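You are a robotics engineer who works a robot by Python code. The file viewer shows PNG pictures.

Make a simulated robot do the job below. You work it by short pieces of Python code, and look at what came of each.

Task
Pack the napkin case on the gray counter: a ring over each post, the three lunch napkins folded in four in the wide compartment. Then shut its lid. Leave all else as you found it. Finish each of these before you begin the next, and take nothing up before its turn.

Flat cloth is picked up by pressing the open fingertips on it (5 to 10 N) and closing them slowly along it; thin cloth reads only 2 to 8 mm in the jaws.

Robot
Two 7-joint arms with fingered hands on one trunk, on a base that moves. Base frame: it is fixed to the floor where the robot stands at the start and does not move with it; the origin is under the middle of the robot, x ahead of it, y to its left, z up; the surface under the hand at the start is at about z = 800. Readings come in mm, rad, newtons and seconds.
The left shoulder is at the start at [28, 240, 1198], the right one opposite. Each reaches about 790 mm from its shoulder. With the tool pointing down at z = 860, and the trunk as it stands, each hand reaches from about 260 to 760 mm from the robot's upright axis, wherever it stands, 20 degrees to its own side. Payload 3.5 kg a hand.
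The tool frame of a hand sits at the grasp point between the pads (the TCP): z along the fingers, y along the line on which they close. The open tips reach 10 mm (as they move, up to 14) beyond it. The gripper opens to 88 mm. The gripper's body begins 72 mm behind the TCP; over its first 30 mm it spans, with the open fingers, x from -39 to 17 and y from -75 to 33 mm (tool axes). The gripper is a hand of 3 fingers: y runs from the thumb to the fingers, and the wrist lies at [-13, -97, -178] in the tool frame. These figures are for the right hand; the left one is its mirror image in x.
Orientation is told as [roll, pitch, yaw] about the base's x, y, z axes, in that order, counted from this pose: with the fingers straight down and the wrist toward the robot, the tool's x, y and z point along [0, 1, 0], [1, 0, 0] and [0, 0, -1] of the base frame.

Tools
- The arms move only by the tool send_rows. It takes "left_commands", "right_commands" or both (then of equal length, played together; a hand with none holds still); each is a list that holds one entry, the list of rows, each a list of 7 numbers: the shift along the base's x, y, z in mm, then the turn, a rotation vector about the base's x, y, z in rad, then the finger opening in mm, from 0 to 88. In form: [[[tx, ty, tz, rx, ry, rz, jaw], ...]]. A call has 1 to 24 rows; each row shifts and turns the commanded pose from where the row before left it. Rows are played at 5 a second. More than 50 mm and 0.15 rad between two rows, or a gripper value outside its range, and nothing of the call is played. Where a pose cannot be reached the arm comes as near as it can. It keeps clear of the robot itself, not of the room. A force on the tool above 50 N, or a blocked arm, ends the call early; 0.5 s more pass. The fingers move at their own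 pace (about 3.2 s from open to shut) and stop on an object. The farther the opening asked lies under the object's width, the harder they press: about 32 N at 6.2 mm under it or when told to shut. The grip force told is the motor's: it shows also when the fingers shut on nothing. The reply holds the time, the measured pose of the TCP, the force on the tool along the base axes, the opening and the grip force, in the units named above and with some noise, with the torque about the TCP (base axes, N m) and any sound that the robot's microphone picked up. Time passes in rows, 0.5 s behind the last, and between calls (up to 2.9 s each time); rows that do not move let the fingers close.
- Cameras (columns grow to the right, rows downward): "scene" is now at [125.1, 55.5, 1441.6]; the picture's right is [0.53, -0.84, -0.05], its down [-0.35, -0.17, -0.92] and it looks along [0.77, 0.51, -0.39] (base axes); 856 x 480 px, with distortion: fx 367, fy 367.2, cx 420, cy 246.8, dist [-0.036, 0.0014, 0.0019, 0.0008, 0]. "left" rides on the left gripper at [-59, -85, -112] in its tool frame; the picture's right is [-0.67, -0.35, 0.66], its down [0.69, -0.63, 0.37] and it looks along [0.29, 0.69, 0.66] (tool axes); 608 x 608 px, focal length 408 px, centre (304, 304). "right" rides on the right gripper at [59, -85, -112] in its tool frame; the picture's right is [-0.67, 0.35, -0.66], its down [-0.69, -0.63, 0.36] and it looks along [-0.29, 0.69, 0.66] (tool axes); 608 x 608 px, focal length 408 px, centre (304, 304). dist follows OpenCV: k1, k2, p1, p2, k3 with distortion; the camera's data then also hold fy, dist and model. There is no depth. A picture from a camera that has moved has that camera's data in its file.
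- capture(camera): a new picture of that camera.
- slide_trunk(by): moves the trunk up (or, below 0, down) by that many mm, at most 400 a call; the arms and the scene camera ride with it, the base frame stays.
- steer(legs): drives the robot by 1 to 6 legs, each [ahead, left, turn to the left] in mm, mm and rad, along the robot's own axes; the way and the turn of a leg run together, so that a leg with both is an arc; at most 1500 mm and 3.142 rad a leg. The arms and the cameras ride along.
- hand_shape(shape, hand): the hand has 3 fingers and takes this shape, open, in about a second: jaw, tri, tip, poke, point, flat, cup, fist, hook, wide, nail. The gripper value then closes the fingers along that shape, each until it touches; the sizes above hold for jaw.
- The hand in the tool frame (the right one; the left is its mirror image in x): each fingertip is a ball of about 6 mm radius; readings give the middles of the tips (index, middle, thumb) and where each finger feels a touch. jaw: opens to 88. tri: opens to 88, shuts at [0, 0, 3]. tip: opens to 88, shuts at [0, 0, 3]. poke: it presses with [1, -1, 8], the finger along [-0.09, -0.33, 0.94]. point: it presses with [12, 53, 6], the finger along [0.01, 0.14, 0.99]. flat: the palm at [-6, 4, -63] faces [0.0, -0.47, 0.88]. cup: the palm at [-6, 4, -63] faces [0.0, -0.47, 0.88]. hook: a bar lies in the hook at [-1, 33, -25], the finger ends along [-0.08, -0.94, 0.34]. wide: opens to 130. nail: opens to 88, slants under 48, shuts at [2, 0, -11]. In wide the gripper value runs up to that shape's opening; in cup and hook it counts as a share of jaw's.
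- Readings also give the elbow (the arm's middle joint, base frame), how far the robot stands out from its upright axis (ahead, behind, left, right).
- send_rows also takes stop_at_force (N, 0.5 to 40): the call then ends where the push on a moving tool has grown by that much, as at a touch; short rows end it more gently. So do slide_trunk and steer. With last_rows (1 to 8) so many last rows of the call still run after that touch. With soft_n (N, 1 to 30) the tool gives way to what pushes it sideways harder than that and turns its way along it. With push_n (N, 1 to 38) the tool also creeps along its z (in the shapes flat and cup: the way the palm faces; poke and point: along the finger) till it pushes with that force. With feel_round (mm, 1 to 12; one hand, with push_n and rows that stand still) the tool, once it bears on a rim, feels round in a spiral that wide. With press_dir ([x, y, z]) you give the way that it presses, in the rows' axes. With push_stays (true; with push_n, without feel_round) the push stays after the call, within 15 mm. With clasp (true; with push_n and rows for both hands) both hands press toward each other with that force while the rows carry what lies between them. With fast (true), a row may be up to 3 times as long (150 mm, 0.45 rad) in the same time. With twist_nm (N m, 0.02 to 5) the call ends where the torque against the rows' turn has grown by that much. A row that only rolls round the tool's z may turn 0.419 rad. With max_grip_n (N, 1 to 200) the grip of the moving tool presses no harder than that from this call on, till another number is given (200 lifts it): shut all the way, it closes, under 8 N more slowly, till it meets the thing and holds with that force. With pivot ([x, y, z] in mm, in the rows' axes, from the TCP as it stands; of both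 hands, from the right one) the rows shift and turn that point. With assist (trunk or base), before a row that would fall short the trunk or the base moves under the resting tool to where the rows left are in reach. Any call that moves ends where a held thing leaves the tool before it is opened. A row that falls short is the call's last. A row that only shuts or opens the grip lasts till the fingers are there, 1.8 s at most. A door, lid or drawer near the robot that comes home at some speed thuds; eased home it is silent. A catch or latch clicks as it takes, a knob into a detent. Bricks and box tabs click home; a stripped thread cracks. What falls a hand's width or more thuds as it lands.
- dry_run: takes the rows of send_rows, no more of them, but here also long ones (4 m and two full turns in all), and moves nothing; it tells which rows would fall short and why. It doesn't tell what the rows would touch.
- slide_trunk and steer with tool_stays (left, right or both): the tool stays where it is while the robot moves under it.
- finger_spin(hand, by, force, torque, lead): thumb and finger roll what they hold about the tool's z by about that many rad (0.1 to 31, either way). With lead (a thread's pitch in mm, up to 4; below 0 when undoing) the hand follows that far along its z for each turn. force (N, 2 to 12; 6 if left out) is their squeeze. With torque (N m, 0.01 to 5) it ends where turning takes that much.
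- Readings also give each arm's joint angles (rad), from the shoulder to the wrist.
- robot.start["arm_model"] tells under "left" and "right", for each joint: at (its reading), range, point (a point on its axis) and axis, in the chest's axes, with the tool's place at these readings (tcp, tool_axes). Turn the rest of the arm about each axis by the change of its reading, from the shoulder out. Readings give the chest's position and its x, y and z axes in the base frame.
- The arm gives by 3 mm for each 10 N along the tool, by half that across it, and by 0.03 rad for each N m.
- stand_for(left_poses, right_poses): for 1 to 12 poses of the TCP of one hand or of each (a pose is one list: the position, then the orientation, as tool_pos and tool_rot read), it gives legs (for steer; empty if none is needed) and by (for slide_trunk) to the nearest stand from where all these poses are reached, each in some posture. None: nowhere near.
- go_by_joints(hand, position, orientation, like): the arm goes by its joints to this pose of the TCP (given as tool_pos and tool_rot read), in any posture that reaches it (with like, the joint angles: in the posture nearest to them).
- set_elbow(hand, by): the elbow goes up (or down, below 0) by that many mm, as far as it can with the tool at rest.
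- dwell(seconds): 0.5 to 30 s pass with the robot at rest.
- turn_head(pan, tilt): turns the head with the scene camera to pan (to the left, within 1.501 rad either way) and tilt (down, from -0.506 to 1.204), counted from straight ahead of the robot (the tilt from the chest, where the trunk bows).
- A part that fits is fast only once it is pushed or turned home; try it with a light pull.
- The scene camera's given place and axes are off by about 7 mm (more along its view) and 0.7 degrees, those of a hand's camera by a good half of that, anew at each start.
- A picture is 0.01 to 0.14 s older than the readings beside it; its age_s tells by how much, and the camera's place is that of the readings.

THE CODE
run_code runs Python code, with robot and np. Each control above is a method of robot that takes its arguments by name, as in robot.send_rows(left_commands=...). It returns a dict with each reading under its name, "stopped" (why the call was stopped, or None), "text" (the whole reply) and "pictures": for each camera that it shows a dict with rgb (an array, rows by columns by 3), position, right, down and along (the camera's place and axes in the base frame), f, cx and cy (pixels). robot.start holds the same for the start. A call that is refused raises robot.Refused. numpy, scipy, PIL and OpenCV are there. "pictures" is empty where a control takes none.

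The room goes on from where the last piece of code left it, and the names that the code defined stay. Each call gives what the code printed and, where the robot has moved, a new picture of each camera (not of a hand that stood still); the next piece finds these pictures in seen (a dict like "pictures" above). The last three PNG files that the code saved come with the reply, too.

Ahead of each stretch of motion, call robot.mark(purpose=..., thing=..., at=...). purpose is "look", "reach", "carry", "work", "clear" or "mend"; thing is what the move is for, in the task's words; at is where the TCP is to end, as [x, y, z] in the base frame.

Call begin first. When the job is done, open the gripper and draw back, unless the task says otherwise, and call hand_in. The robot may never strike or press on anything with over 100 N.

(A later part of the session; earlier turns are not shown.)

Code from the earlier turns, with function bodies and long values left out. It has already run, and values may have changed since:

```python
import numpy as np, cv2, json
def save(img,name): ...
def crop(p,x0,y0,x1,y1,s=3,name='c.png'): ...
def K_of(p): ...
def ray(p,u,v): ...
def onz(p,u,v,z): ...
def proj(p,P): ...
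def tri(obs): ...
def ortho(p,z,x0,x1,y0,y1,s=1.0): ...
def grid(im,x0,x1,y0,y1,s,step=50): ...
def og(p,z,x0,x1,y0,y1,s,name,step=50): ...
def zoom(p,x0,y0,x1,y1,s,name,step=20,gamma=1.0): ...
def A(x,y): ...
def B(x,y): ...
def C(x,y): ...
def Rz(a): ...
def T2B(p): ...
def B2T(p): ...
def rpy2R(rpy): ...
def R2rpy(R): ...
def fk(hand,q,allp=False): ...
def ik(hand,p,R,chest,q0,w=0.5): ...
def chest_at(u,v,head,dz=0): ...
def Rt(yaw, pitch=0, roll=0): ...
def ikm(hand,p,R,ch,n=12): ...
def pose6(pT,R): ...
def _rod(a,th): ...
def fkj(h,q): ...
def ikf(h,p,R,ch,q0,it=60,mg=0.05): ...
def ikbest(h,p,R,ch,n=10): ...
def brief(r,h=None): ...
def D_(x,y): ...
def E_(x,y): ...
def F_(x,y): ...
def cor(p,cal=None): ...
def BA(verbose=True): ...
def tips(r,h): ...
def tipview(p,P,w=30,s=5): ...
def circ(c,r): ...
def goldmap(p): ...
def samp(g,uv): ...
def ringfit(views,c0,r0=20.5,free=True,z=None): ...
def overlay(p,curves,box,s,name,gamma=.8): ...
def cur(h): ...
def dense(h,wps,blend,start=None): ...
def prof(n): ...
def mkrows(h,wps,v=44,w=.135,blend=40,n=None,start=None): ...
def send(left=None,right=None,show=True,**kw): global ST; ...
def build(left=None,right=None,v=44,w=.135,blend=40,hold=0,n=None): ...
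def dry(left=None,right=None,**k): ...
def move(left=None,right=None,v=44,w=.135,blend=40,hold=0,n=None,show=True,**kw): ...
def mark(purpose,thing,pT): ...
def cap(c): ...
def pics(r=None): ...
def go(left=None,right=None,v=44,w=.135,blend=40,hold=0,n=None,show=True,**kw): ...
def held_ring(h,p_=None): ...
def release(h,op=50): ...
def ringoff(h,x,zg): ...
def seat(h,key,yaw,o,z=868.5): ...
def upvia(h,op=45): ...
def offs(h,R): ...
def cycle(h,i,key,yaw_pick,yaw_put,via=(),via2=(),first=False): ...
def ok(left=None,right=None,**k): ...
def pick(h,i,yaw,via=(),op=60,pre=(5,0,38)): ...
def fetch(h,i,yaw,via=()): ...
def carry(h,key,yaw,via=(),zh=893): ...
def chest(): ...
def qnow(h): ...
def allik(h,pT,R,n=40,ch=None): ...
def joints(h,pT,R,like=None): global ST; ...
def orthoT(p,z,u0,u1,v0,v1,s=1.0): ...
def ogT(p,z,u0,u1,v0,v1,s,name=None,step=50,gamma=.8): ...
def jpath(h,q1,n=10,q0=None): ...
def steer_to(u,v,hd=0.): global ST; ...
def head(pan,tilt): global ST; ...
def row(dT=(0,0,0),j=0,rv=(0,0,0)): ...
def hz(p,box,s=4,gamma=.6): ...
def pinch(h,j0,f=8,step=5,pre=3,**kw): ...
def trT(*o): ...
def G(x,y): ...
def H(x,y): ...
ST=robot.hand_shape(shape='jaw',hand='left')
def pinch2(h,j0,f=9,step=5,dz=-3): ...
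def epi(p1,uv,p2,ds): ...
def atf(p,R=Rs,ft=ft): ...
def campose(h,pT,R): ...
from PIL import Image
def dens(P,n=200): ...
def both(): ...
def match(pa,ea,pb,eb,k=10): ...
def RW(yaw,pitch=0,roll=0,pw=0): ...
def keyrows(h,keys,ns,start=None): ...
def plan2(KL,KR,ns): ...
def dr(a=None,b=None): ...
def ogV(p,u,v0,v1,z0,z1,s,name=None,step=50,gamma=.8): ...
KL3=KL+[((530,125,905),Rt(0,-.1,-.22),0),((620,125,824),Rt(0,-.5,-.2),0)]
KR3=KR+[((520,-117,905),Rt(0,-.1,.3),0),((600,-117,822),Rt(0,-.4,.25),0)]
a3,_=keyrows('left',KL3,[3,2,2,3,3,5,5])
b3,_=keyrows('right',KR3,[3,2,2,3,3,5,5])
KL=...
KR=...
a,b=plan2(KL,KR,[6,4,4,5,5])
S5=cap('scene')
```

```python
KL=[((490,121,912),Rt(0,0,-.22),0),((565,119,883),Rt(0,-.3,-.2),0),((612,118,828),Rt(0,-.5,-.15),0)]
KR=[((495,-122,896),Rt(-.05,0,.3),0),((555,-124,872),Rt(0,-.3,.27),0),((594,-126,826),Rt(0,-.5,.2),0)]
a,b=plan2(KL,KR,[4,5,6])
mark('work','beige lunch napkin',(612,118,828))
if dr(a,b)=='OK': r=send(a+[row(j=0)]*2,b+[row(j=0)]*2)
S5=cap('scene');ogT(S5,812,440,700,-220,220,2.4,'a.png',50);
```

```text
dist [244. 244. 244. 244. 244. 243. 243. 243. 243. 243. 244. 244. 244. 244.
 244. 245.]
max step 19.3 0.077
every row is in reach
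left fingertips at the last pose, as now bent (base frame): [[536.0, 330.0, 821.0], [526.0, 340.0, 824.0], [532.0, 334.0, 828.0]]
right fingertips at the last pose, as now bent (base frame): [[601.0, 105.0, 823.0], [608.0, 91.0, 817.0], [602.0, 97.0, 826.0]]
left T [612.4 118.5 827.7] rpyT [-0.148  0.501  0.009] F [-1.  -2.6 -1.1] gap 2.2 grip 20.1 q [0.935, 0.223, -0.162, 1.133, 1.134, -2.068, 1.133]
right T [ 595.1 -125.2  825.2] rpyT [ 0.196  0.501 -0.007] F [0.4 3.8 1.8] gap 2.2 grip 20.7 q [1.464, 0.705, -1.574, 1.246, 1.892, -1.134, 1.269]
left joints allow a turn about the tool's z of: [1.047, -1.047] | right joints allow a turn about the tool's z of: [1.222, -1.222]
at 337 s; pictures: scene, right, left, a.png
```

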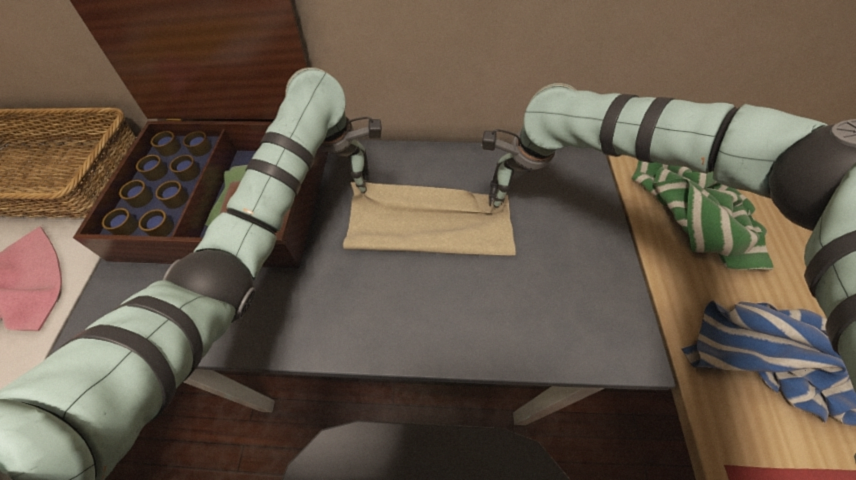

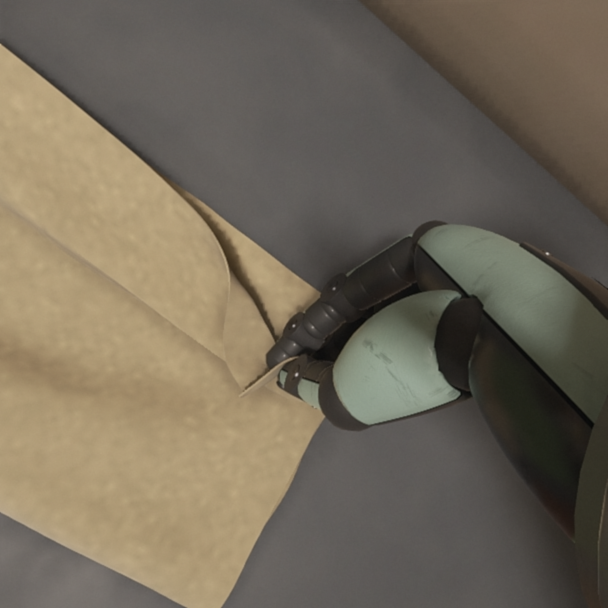

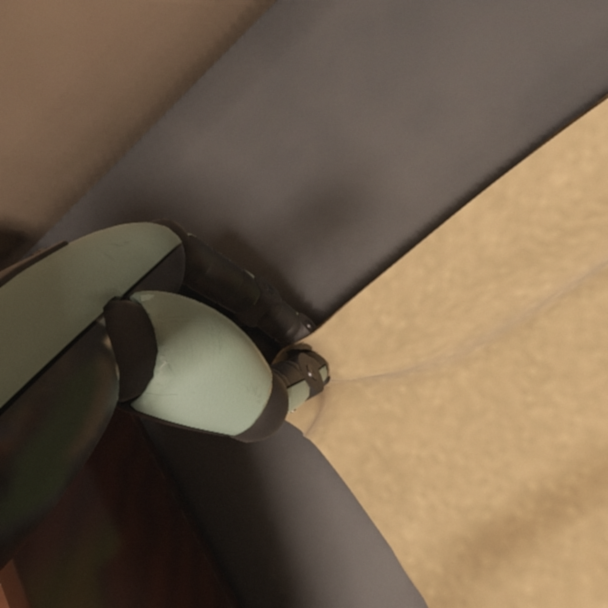

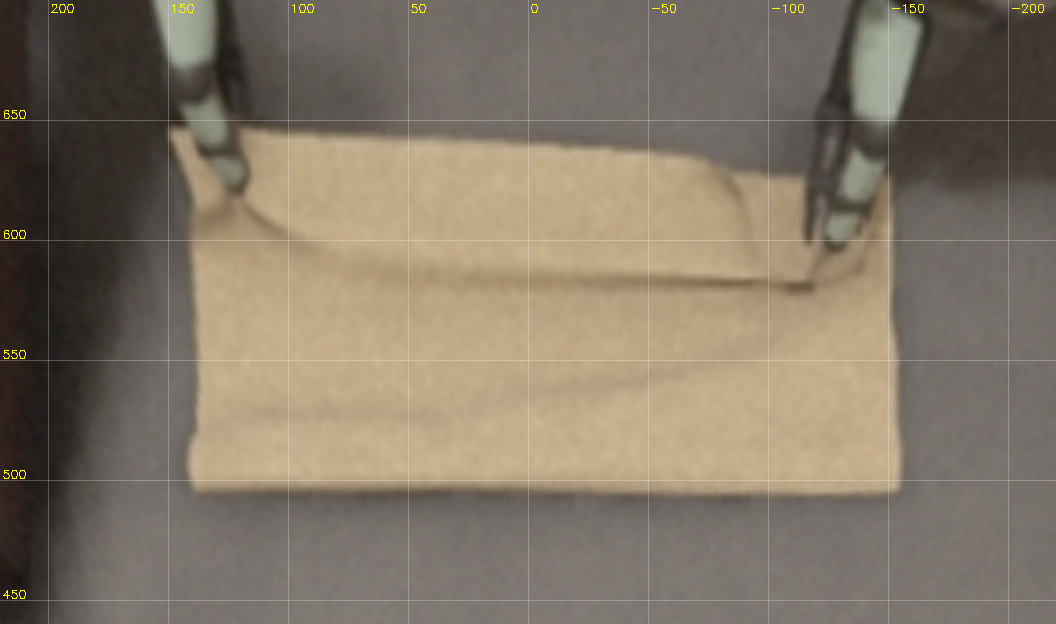

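```python
KL=[((609,118,826),Rt(0,-.5,-.15),26),((609,118,826),Rt(0,-.5,-.15),26),((640,119,832),Rt(0,-.45,-.15),26),((655,122,880),Rt(-.2,-.3,-.1),30)]
KR=[((593,-126,824),Rt(0,-.45,.2),26),((593,-126,822),Rt(0,-.3,.2),30),((593,-126,822),Rt(0,-.3,.2),30),((593,-126,822),Rt(0,-.3,.2),30)]
a,b=plan2(KL,KR,[2,4,3,4])
mark('clear','beige lunch napkin',(655,122,880))
if dr(a,b)=='OK': r=send(a,b)
S5=cap('scene');ogT(S5,805,440,700,-220,220,2.4,'a.png',50);print([B2T(t).round(1) for t in tips(r,'right')])
```

```text
dist [244. 244. 245. 245. 245. 245. 245. 245. 247. 250. 252. 254. 258. 262.]
max step 16.9 0.067
every row is in reach
left fingertips at the last pose, as now bent (base frame): [[575.0, 347.0, 874.0], [567.0, 360.0, 878.0], [571.0, 351.0, 881.0]]
right fingertips at the last pose, as now bent (base frame): [[600.0, 104.0, 820.0], [608.0, 90.0, 815.0], [601.0, 96.0, 823.0]]
left T [654.6 121.9 880.5] rpyT [-0.099  0.298 -0.201] F [-0.5  1.8 -2.6] gap 28.9 grip 0.0 q [1.023, 0.278, -0.188, 1.143, 1.107, -1.929, 0.841]
right T [ 592.5 -126.9  821.8] rpyT [0.197 0.3   0.002] F [0.2 0.6 0.1] gap 31.4 grip 0.2 q [1.475, 0.789, -1.649, 1.47, 1.525, -0.941, 1.492]
left joints allow a turn about the tool's z of: [0.873, -1.222] | right joints allow a turn about the tool's z of: [1.571, -1.571]
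[array([ 611.7, -121.4,  813.1]), array([ 611.7, -135.8,  810.8]), array([ 570.9, -126.6,  827.2])]
at 340 s; pictures: scene, right, left, a.png
```

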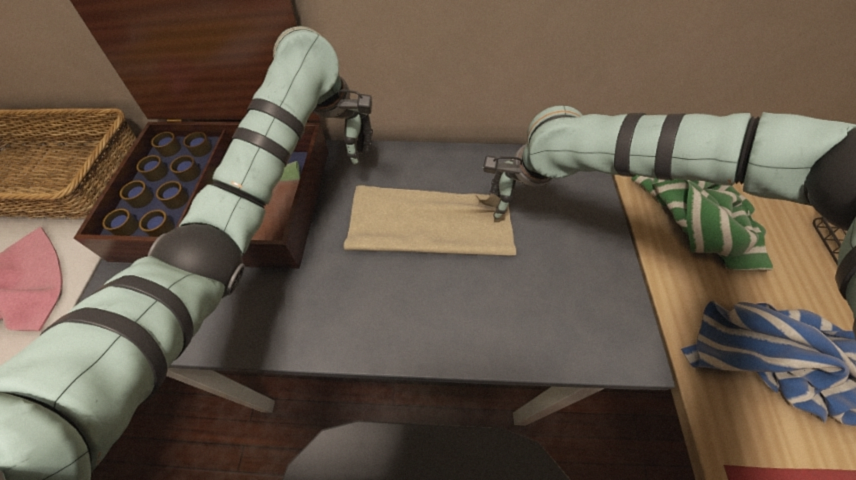

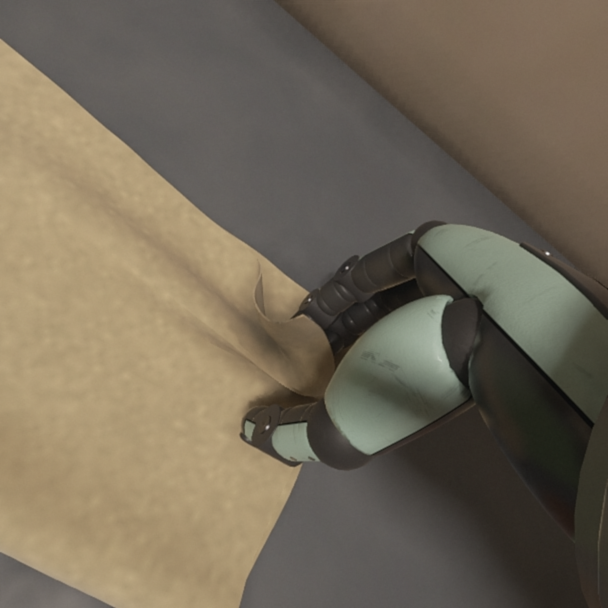

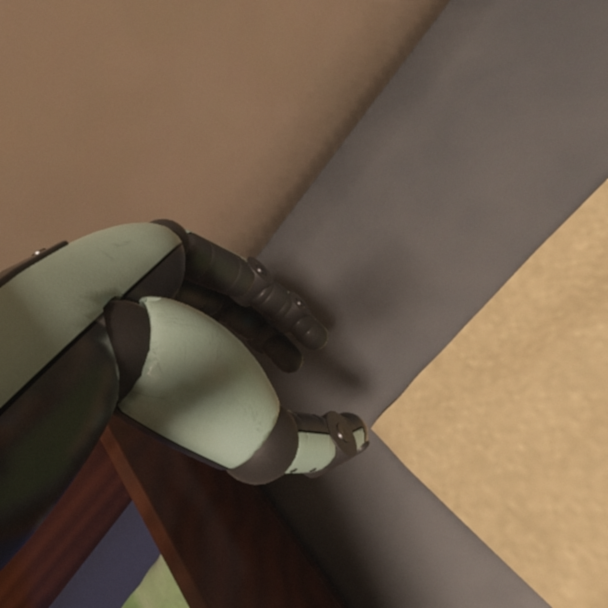

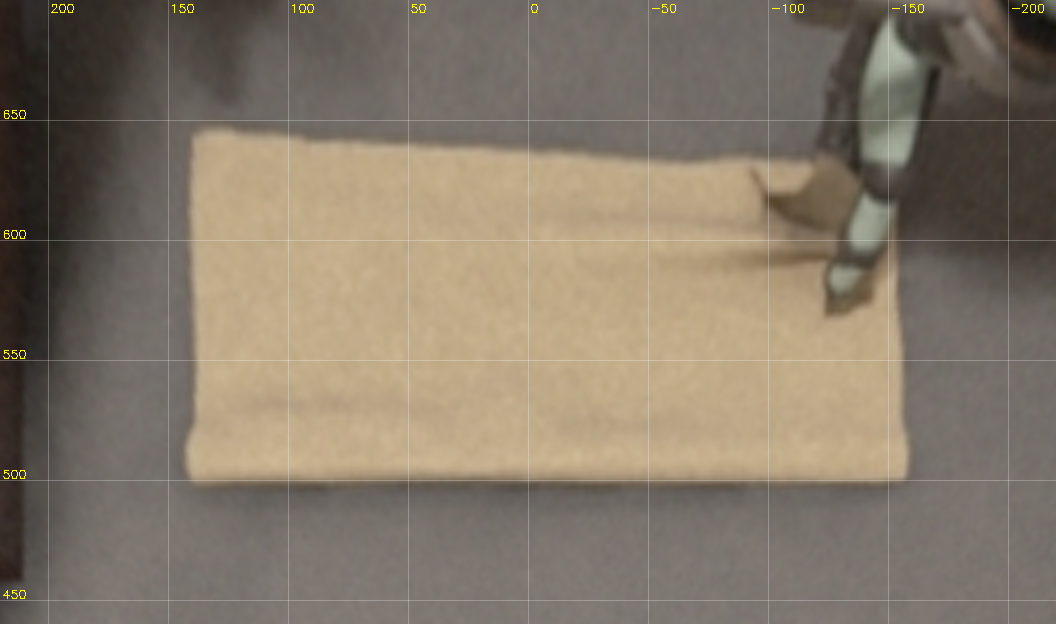

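```python
R5=cap('right')
zoom(S5,460,180,530,235,14,'a.png',10,0.8)
zoom(R5,200,210,380,450,4,'b.png',20,0.8)
```

```text
at 340 s; pictures: a.png, b.png
```

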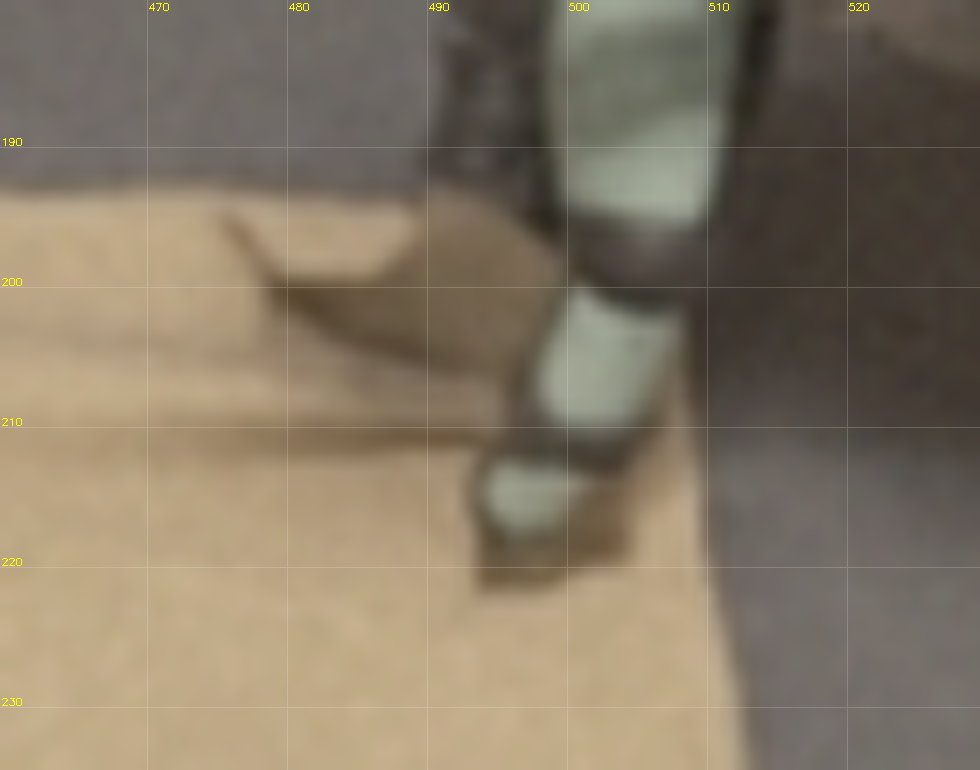

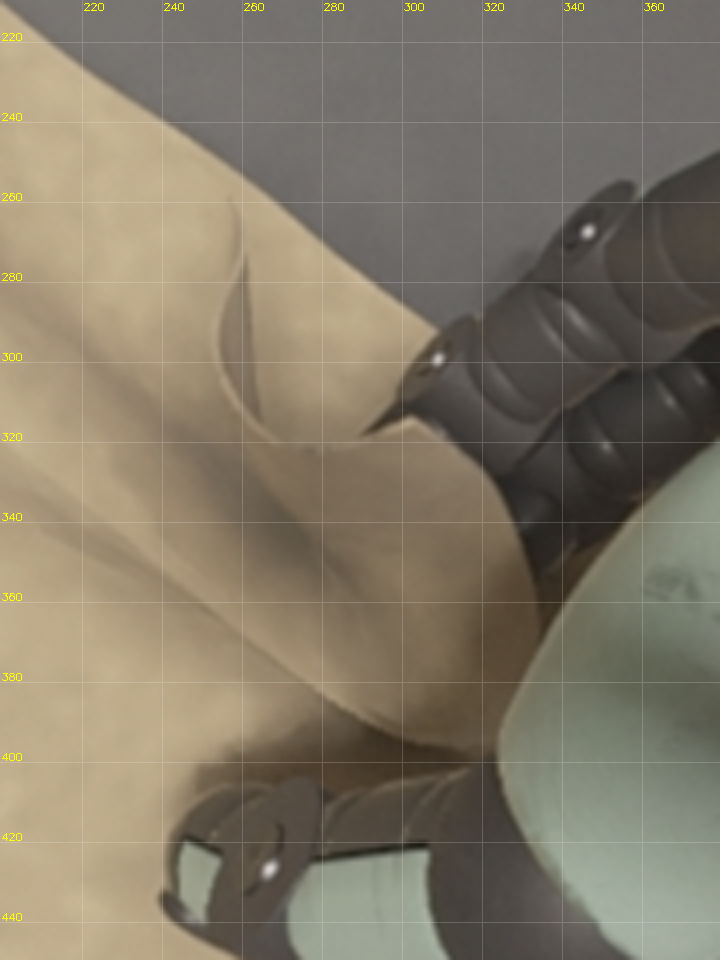

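```python
print(trT((S5,491,193),(R5,302,314)))
KR=[((604,-122,821),Rt(-.4,0,.1),30),((668,-168,820),Rt(-.5,0,.1),30),((670,-195,860),Rt(-.3,0,.15),30),((590,-260,910),Rt(.1,.1,.2),30)]
KL=[((640,120,882),Rt(-.5,-.2,-.05),36),((600,114,875),Rt(-1.1,-.1,0),36),((580,110,865),Rt(-1.4,-.03,0),36),((570,108,850),Rt(-1.57,-.03,0),36)]
a,b=plan2(KL,KR,[4,7,3,4])
mark('work','beige lunch napkin',(668,-168,820))
if dr(a,b)=='OK': r=send(a,b)
S5=cap('scene');ogT(S5,805,440,700,-220,220,2.4,'a.png',50);
```

```text
(array([ 603.2, -114.4,  843.3]), [0.3, 1.5])
dist [263. 259. 256. 254. 252. 252. 254. 259. 267. 277. 286. 295. 302. 309.
 318. 329. 341. 355. 373.]
max step 38.1 0.125
every row is in reach
left fingertips at the last pose, as now bent (base frame): [[496.0, 286.0, 846.0], [509.0, 291.0, 846.0], [485.0, 327.0, 849.0]]
right fingertips at the last pose, as now bent (base frame): [[661.0, -14.0, 911.0], [667.0, -26.0, 908.0], [625.0, -38.0, 906.0]]
left T [569.9 107.8 850. ] rpyT [-0.003  0.03  -1.573] F [-0.8 -0.3  0.5] gap 34.4 grip 0.1 q [0.826, 0.346, -0.19, 1.326, 1.752, -2.054, -0.396]
right T [ 589.5 -259.7  910.6] rpyT [ 0.204 -0.101  0.101] F [ 0.6  0.6 -0.5] gap 31.4 grip 0.1 q [1.491, 1.335, -1.684, 1.892, 0.974, -0.609, 1.524]
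left joints allow a turn about the tool's z of: [3.491, -2.269] | right joints allow a turn about the tool's z of: [2.094, -0.175]
at 344 s; pictures: scene, right, left, a.png
```

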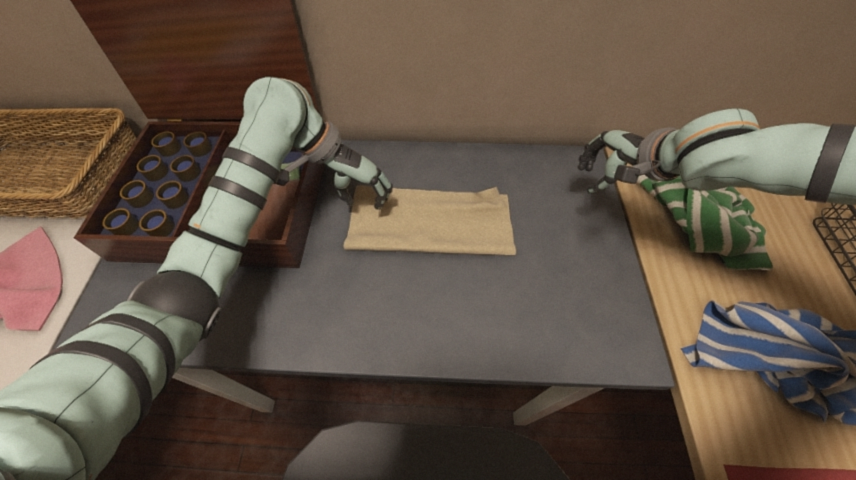

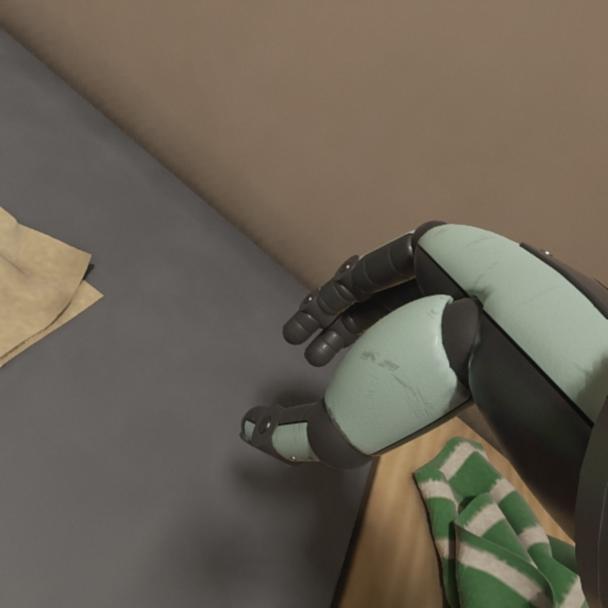

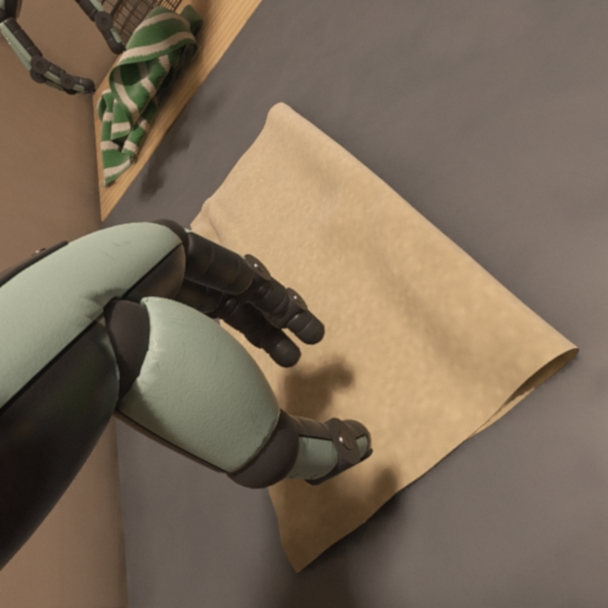

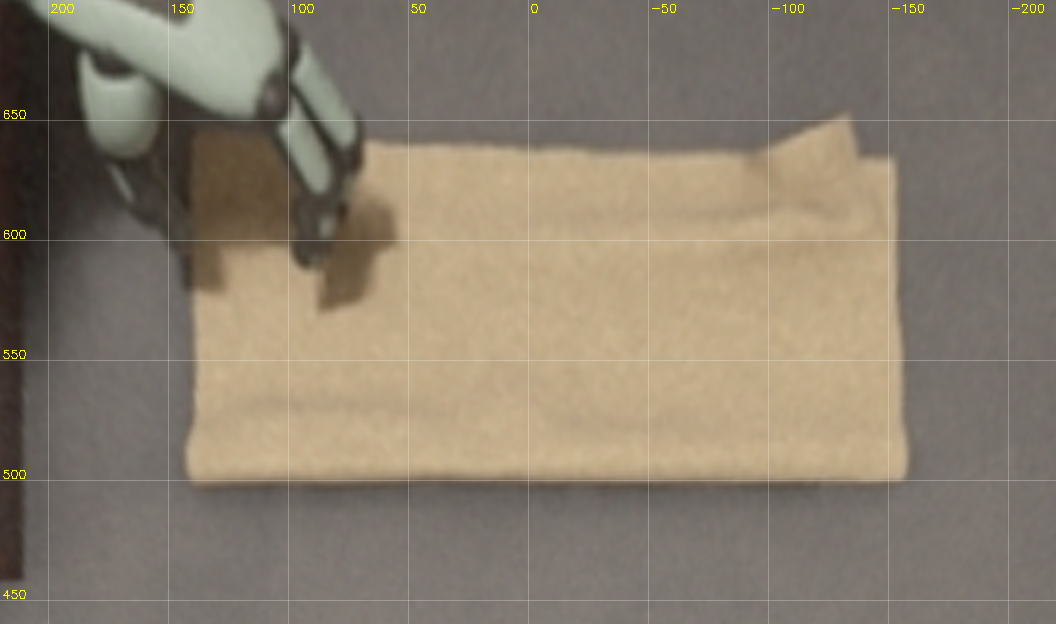

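```python
R5=cap('right');L5=cap('left')
zoom(S5,460,175,530,235,12,'a.png',10,0.8)
zoom(R5,0,190,140,380,5,'b.png',20,0.8)
im=np.ascontiguousarray(ogT(L5,804,480,660,40,170,5,None,10))
for t in tips(ST,'left'):
    t=B2T(t); print(t.round(1)); cv2.circle(im,(int((170-t[1])*5),int((660-t[0])*5)),30,(255,0,0),1)
save(im,'c.png')
print(trT((S5,496.5,187.3),(R5,91,254)), trT((S5,507,194),(R5,103,295)))
```

```text
[564.3  84.  845.6]
[578.9  84.6 846.5]
[570.5 132.2 849. ]
(array([ 645.9, -132.7,  811.3]), [0.5, 1.6]) (array([ 637.3, -154.2,  800.7]), [0.2, 0.6])
at 344 s; pictures: a.png, b.png, c.png
```

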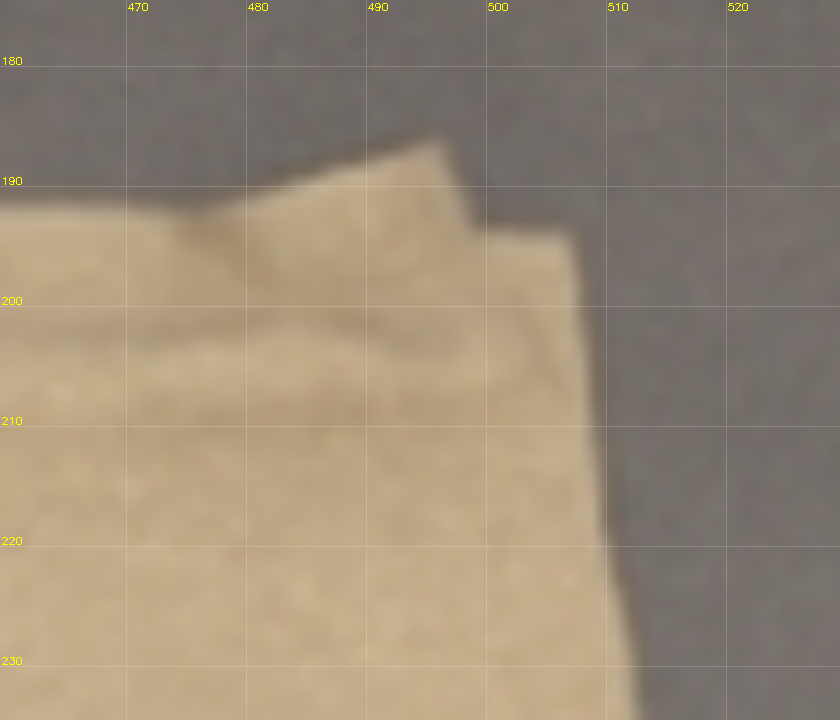

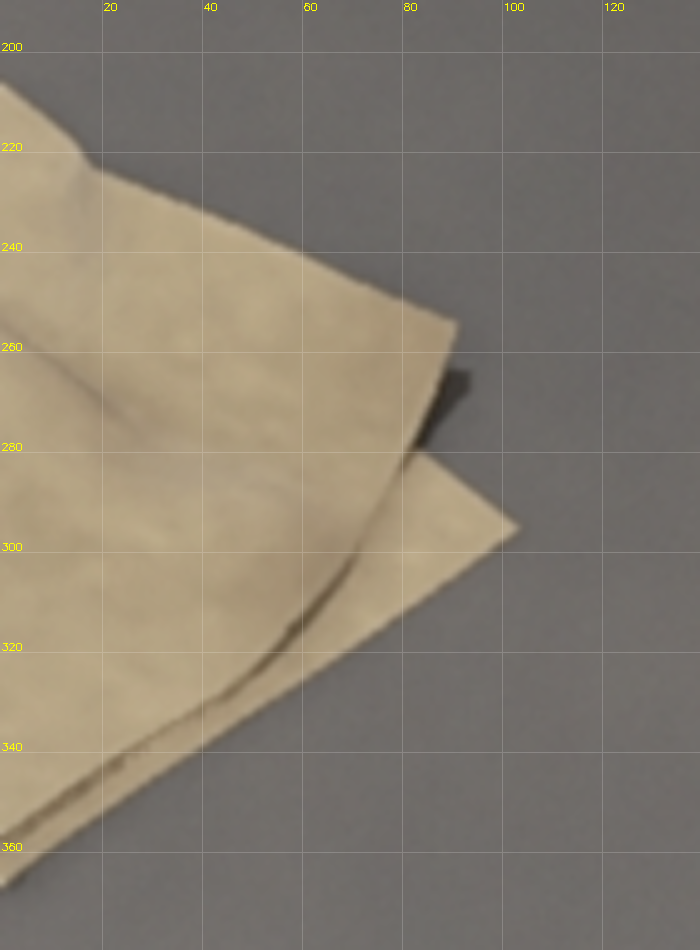

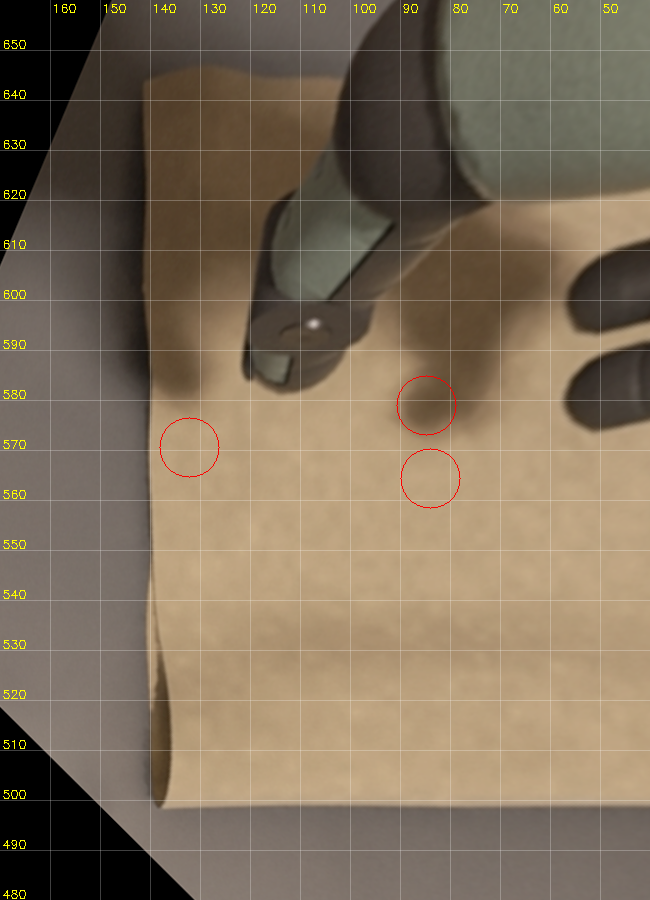

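```python
mark('reach','beige lunch napkin',(570,109,811))
go([((570,109,816),Rt(-1.57,-.03),36)],None,v=20)
r=pinch2('left',36,f=8,dz=-3)
```

```text
left T [570.  109.6 816. ] rpyT [-0.004  0.032 -1.573] F [-1.   0.3 -1.1] gap 34.4 grip 0.0 q [0.791, 0.316, -0.185, 1.262, 1.67, -1.981, -0.513]
left joints allow a turn about the tool's z of: [1.222, -2.094]
left T [570.  108.1 810.5] rpyT [ 0.     0.021 -1.574] F [-3.   1.9  9.1] gap 35.5 grip 0.1 q [0.787, 0.309, -0.182, 1.244, 1.658, -1.958, -0.545]
left joints allow a turn about the tool's z of: [1.047, -2.094]
[[-5.7, 22.8, 2.4], [9.4, 23.6, 2.0], [0.6, -24.3, 1.7]]
left T [570.6 108.4 809.2] rpyT [-0.002  0.026 -1.573] F [-1.7  1.   8.9] gap 5.5 grip 19.6 q [0.789, 0.309, -0.183, 1.239, 1.653, -1.957, -0.546]
left joints allow a turn about the tool's z of: [1.047, -2.094]
[[-9.5, 6.2, 2.0], [8.6, 5.5, 1.6], [-2.1, -3.1, 0.5]]
at 350 s; pictures: scene, left
```

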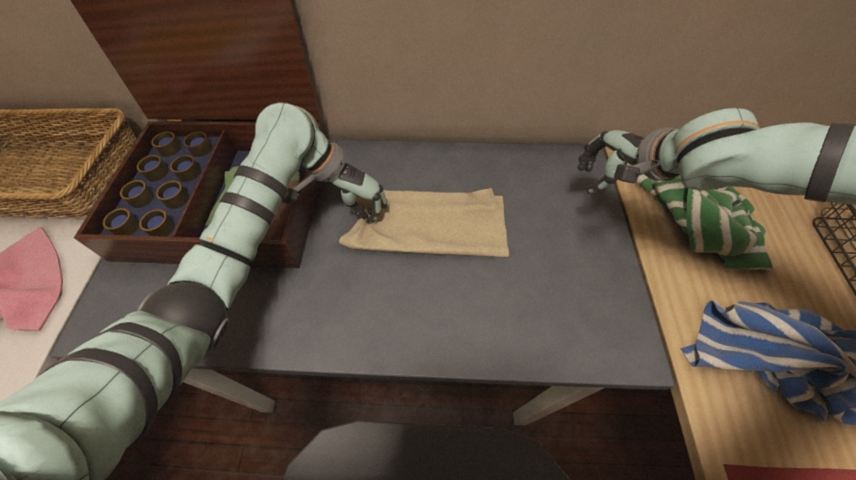

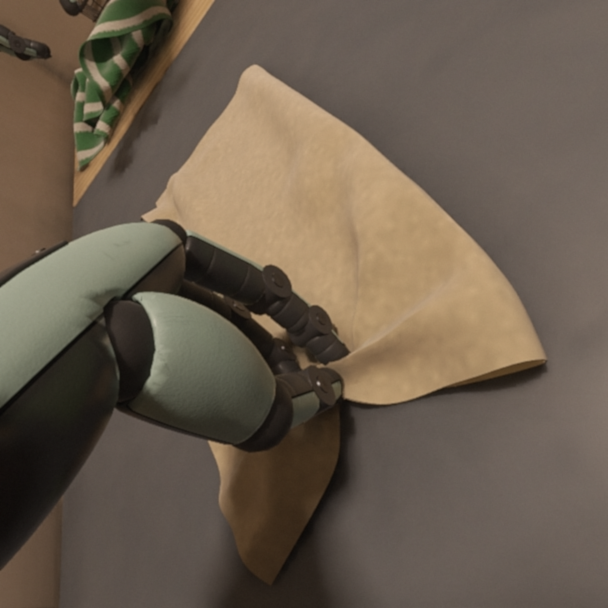

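```python
S5=cap('scene');print(B2T(onz(cor(S5),502.5,196,801)).round(),B2T(onz(cor(S5),509,256,805)).round())
KL=[((570,98,845),Rt(-1.57,-.05),0),((570,62,885),Rt(-1.57,-.15),0),((570,10,902),Rt(-1.57,-.28),0)]
a,_=keyrows('left',KL,[3,3,3])
KL2=KL+[((570,-55,878),Rt(-1.57,-.42),0),((570,-105,824),Rt(-1.57,-.5),0)]
a2,_=keyrows('left',KL2,[3,3,3,4,5]);print(dr(a2))
mark('work','beige lunch napkin',(570,-105,824))
if dr(a)=='OK': r=send(a)
S5=cap('scene');zoom(S5,320,130,540,280,4,'a.png',20,.8)
```

```text
[ 632. -145.  801.] [ 496. -146.  805.]
OK
left T [569.7  11.1 898.7] rpyT [ 0.003  0.288 -1.571] F [-3.2  0.5 -0.2] gap 4.1 grip 20.5 q [1.084, 0.22, -0.44, 1.269, 1.663, -2.147, -0.038]
left joints allow a turn about the tool's z of: [0.873, -2.269]
at 353 s; pictures: scene, left, a.png
```

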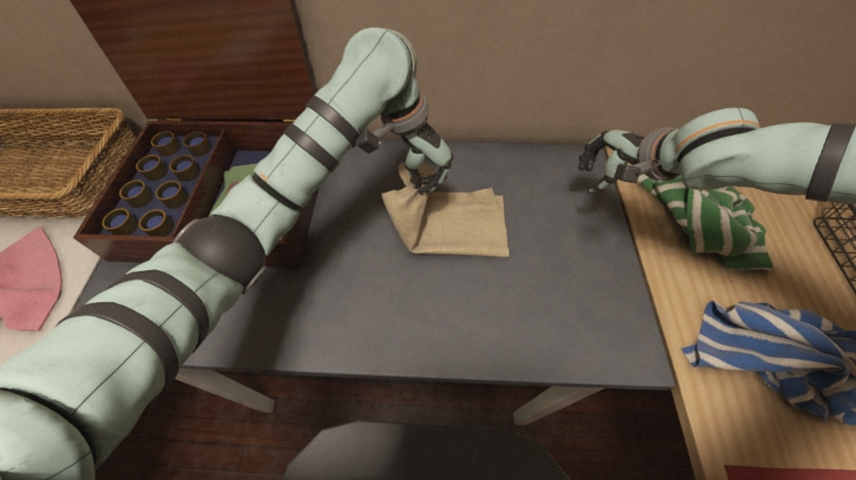

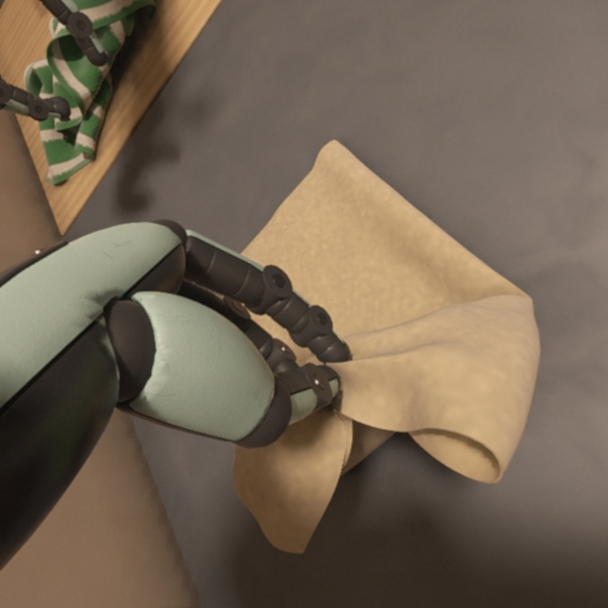

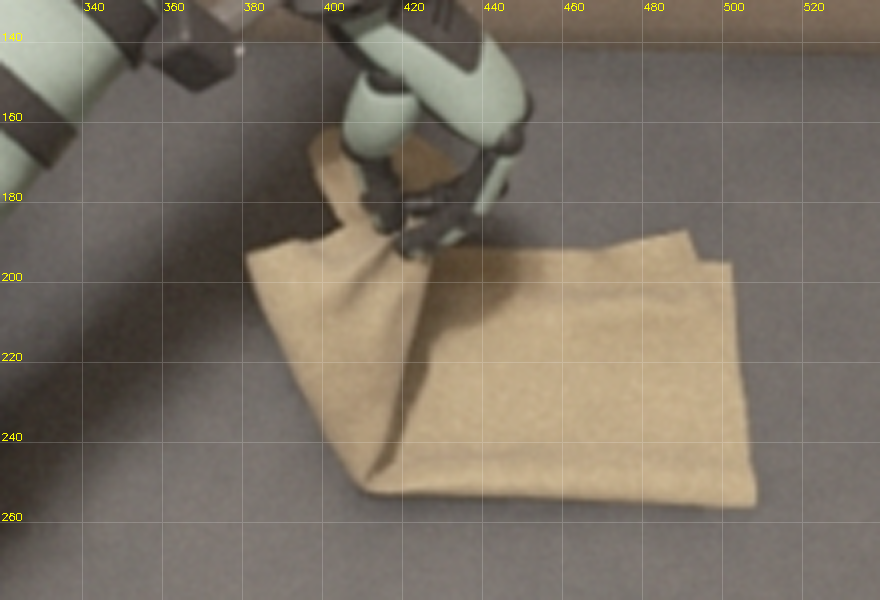

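```python
KL=[((569,-55,880),Rt(-1.57,-.45),0),((568,-107,826),Rt(-1.57,-.6),0)]
a,_=keyrows('left',KL,[4,5]);print(dr(a))
if dr(a)=='OK': r=send(a+[row(j=0)]*2)
S5=cap('scene');zoom(S5,380,130,560,280,5,'a.png',20,.8)
R5=cap('right');Image.fromarray(R5['rgb']).save('r.png')
```

```text
left hand would fall short: row 9 (row 9: the arm is stretched; short by 14.0 mm and 0.017 rad; the last pose is in reach with the trunk moved by -150.0 mm; with assist the robot looks for a
at 353 s; pictures: scene, a.png, r.png
```

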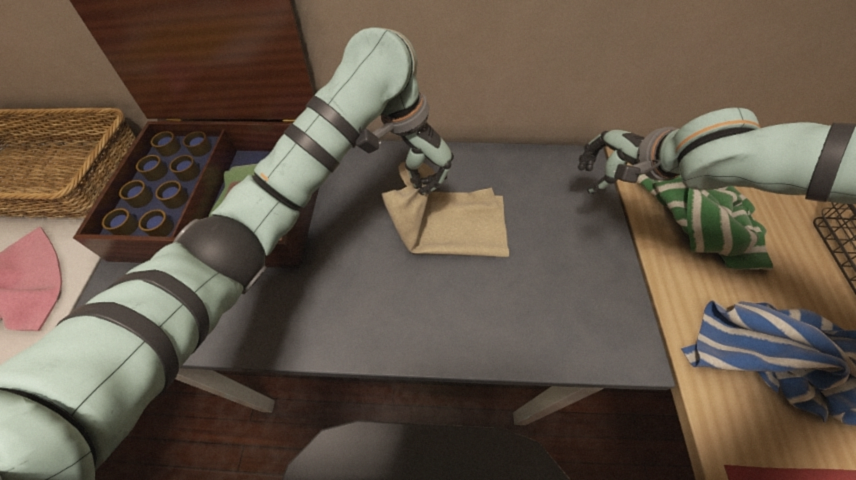

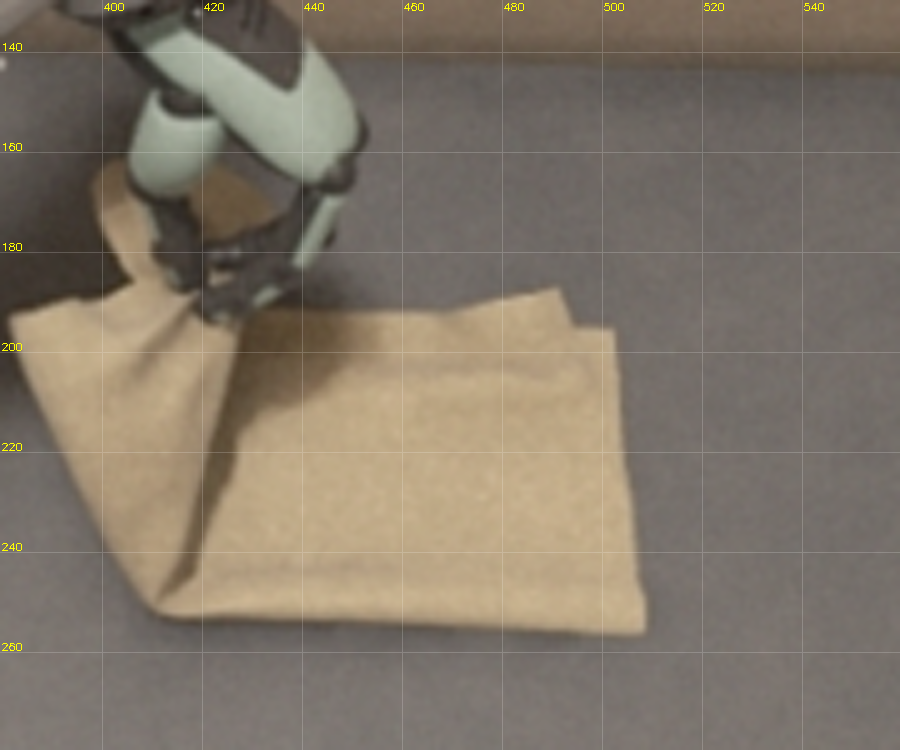

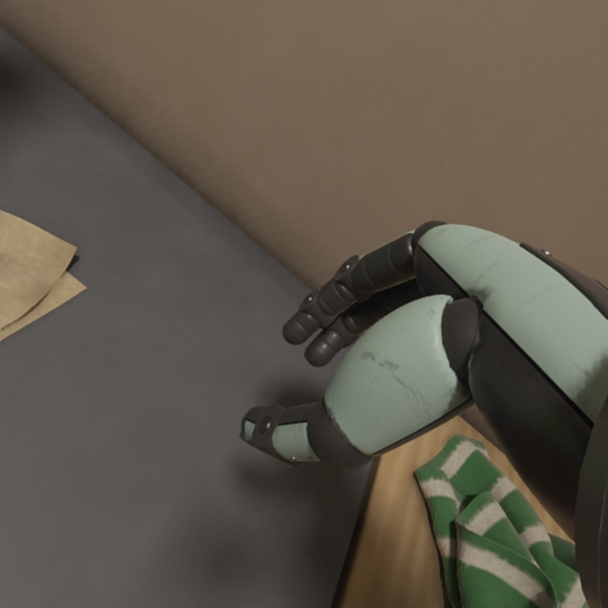

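```python
for pt,rl in [(-.55,.1),(-.5,.08),(-.5,0)]:
    KL=[((569,-55,880),Rt(-1.57,-.42,rl/2),0),((568,-107,826),Rt(-1.57,pt,rl),0)]
    a,_=keyrows('left',KL,[4,5]);d=dr(a);print(pt,rl,d)
    if d=='OK': break
if d=='OK': r=send(a+[row(j=0)]*2)
S5=cap('scene');zoom(S5,380,130,560,280,5,'a.png',20,.8)
R5=cap('right');Image.fromarray(R5['rgb']).save('r.png')
```

```text
-0.55 0.1 OK
left T [ 568.1 -107.1  825.3] rpyT [ 0.099  0.539 -1.566] F [-4.6 -0.5 -1.7] gap 4.1 grip 19.8 q [1.412, -0.113, -0.932, 0.571, 1.47, -1.613, -0.26]
left joints allow a turn about the tool's z of: [0.0, -1.571]
at 356 s; pictures: scene, left, a.png, r.png
```

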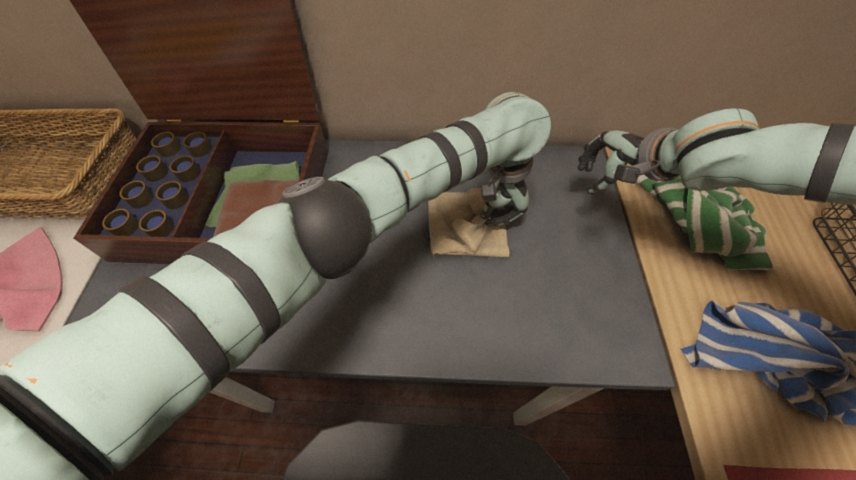

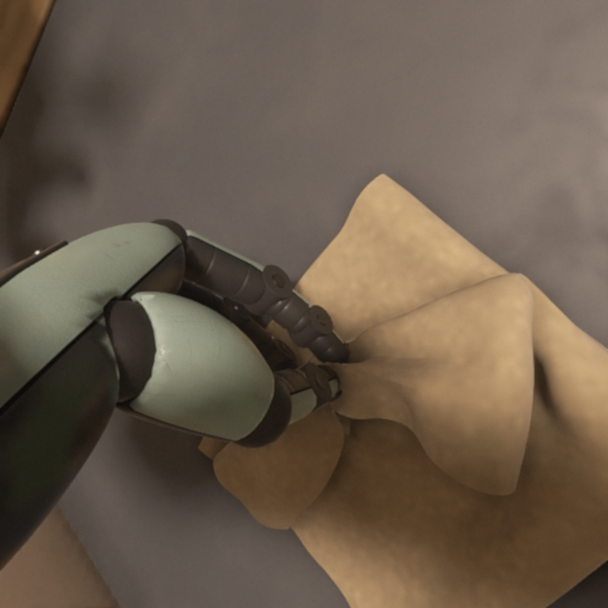

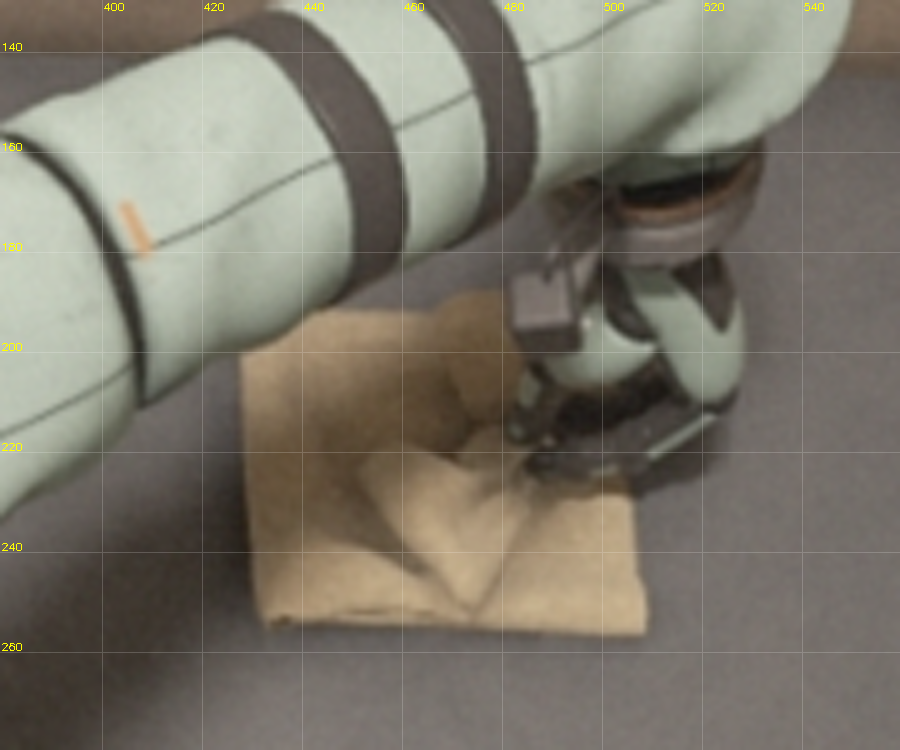

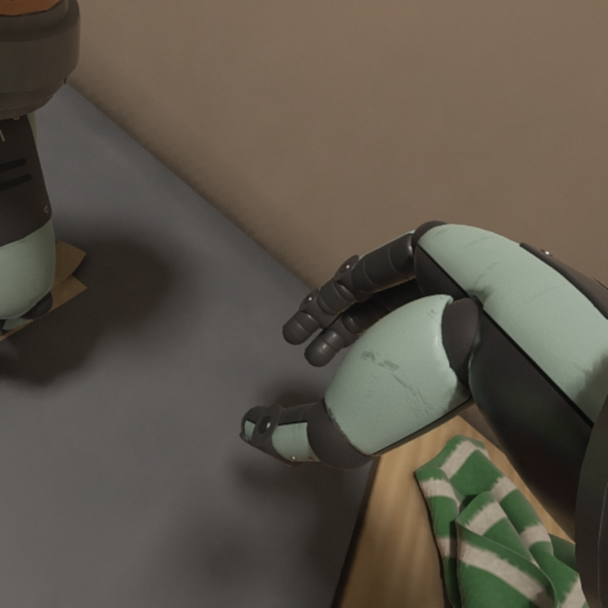

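```python
ogT(S5,810,460,680,-200,60,4,'a.png',20);
for x,y in [(428,202),(430,230),(432.5,254),(509,256)]: print(B2T(onz(cor(S5),x,y,812)).round(1))
```

```text
[603.   -3.5 812. ]
[540.2  -9.4 812. ]
[491.1 -15.3 812. ]
[ 492.8 -144.8  812. ]
at 356 s; pictures: a.png
```

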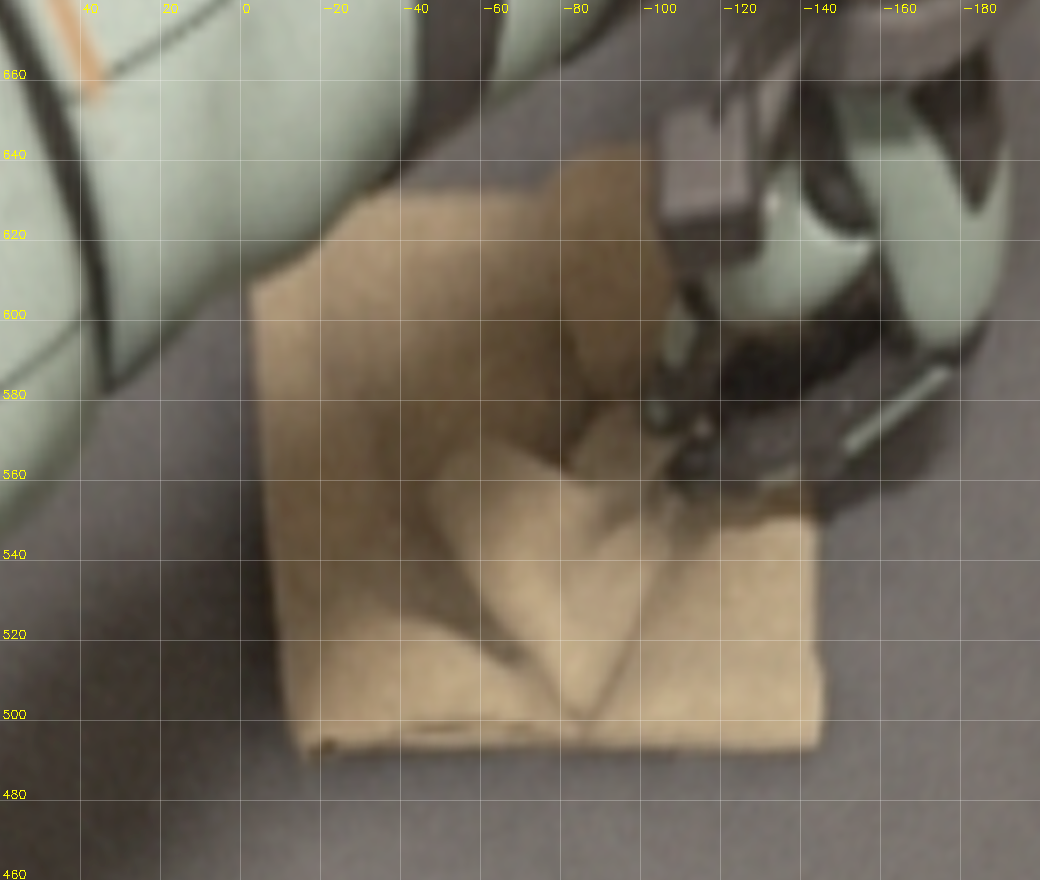

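```python
KL=[((565,-98,825),Rt(-1.57,-.5,.08),0),((565,-100,826),Rt(-1.57,-.35,.05),30),((565,-104,828),Rt(-1.57,-.25,.03),30),((565,-112,870),Rt(-1.57,-.1,0),30),((562,-45,880),Rt(-1.55,-.03,0),28)]
a,_=keyrows('left',KL,[2,3,3,4,4]);d=dr(a);print(d)
mark('clear','beige lunch napkin',(562,-45,880))
if d=='OK': r=send(a)
S5=cap('scene');zoom(S5,380,130,560,280,5,'a.png',20,.8)
R5=cap('right');Image.fromarray(R5['rgb']).save('r.png')
```

```text
OK
left T [561.6 -44.5 880.8] rpyT [ 0.003  0.038 -1.557] F [-0.5 -1.3 -2.1] gap 28.1 grip 0.1 q [1.129, 0.36, -0.752, 1.274, 1.761, -1.543, -0.246]
left joints allow a turn about the tool's z of: [0.873, -2.443]
at 360 s; pictures: scene, left, a.png, r.png
```

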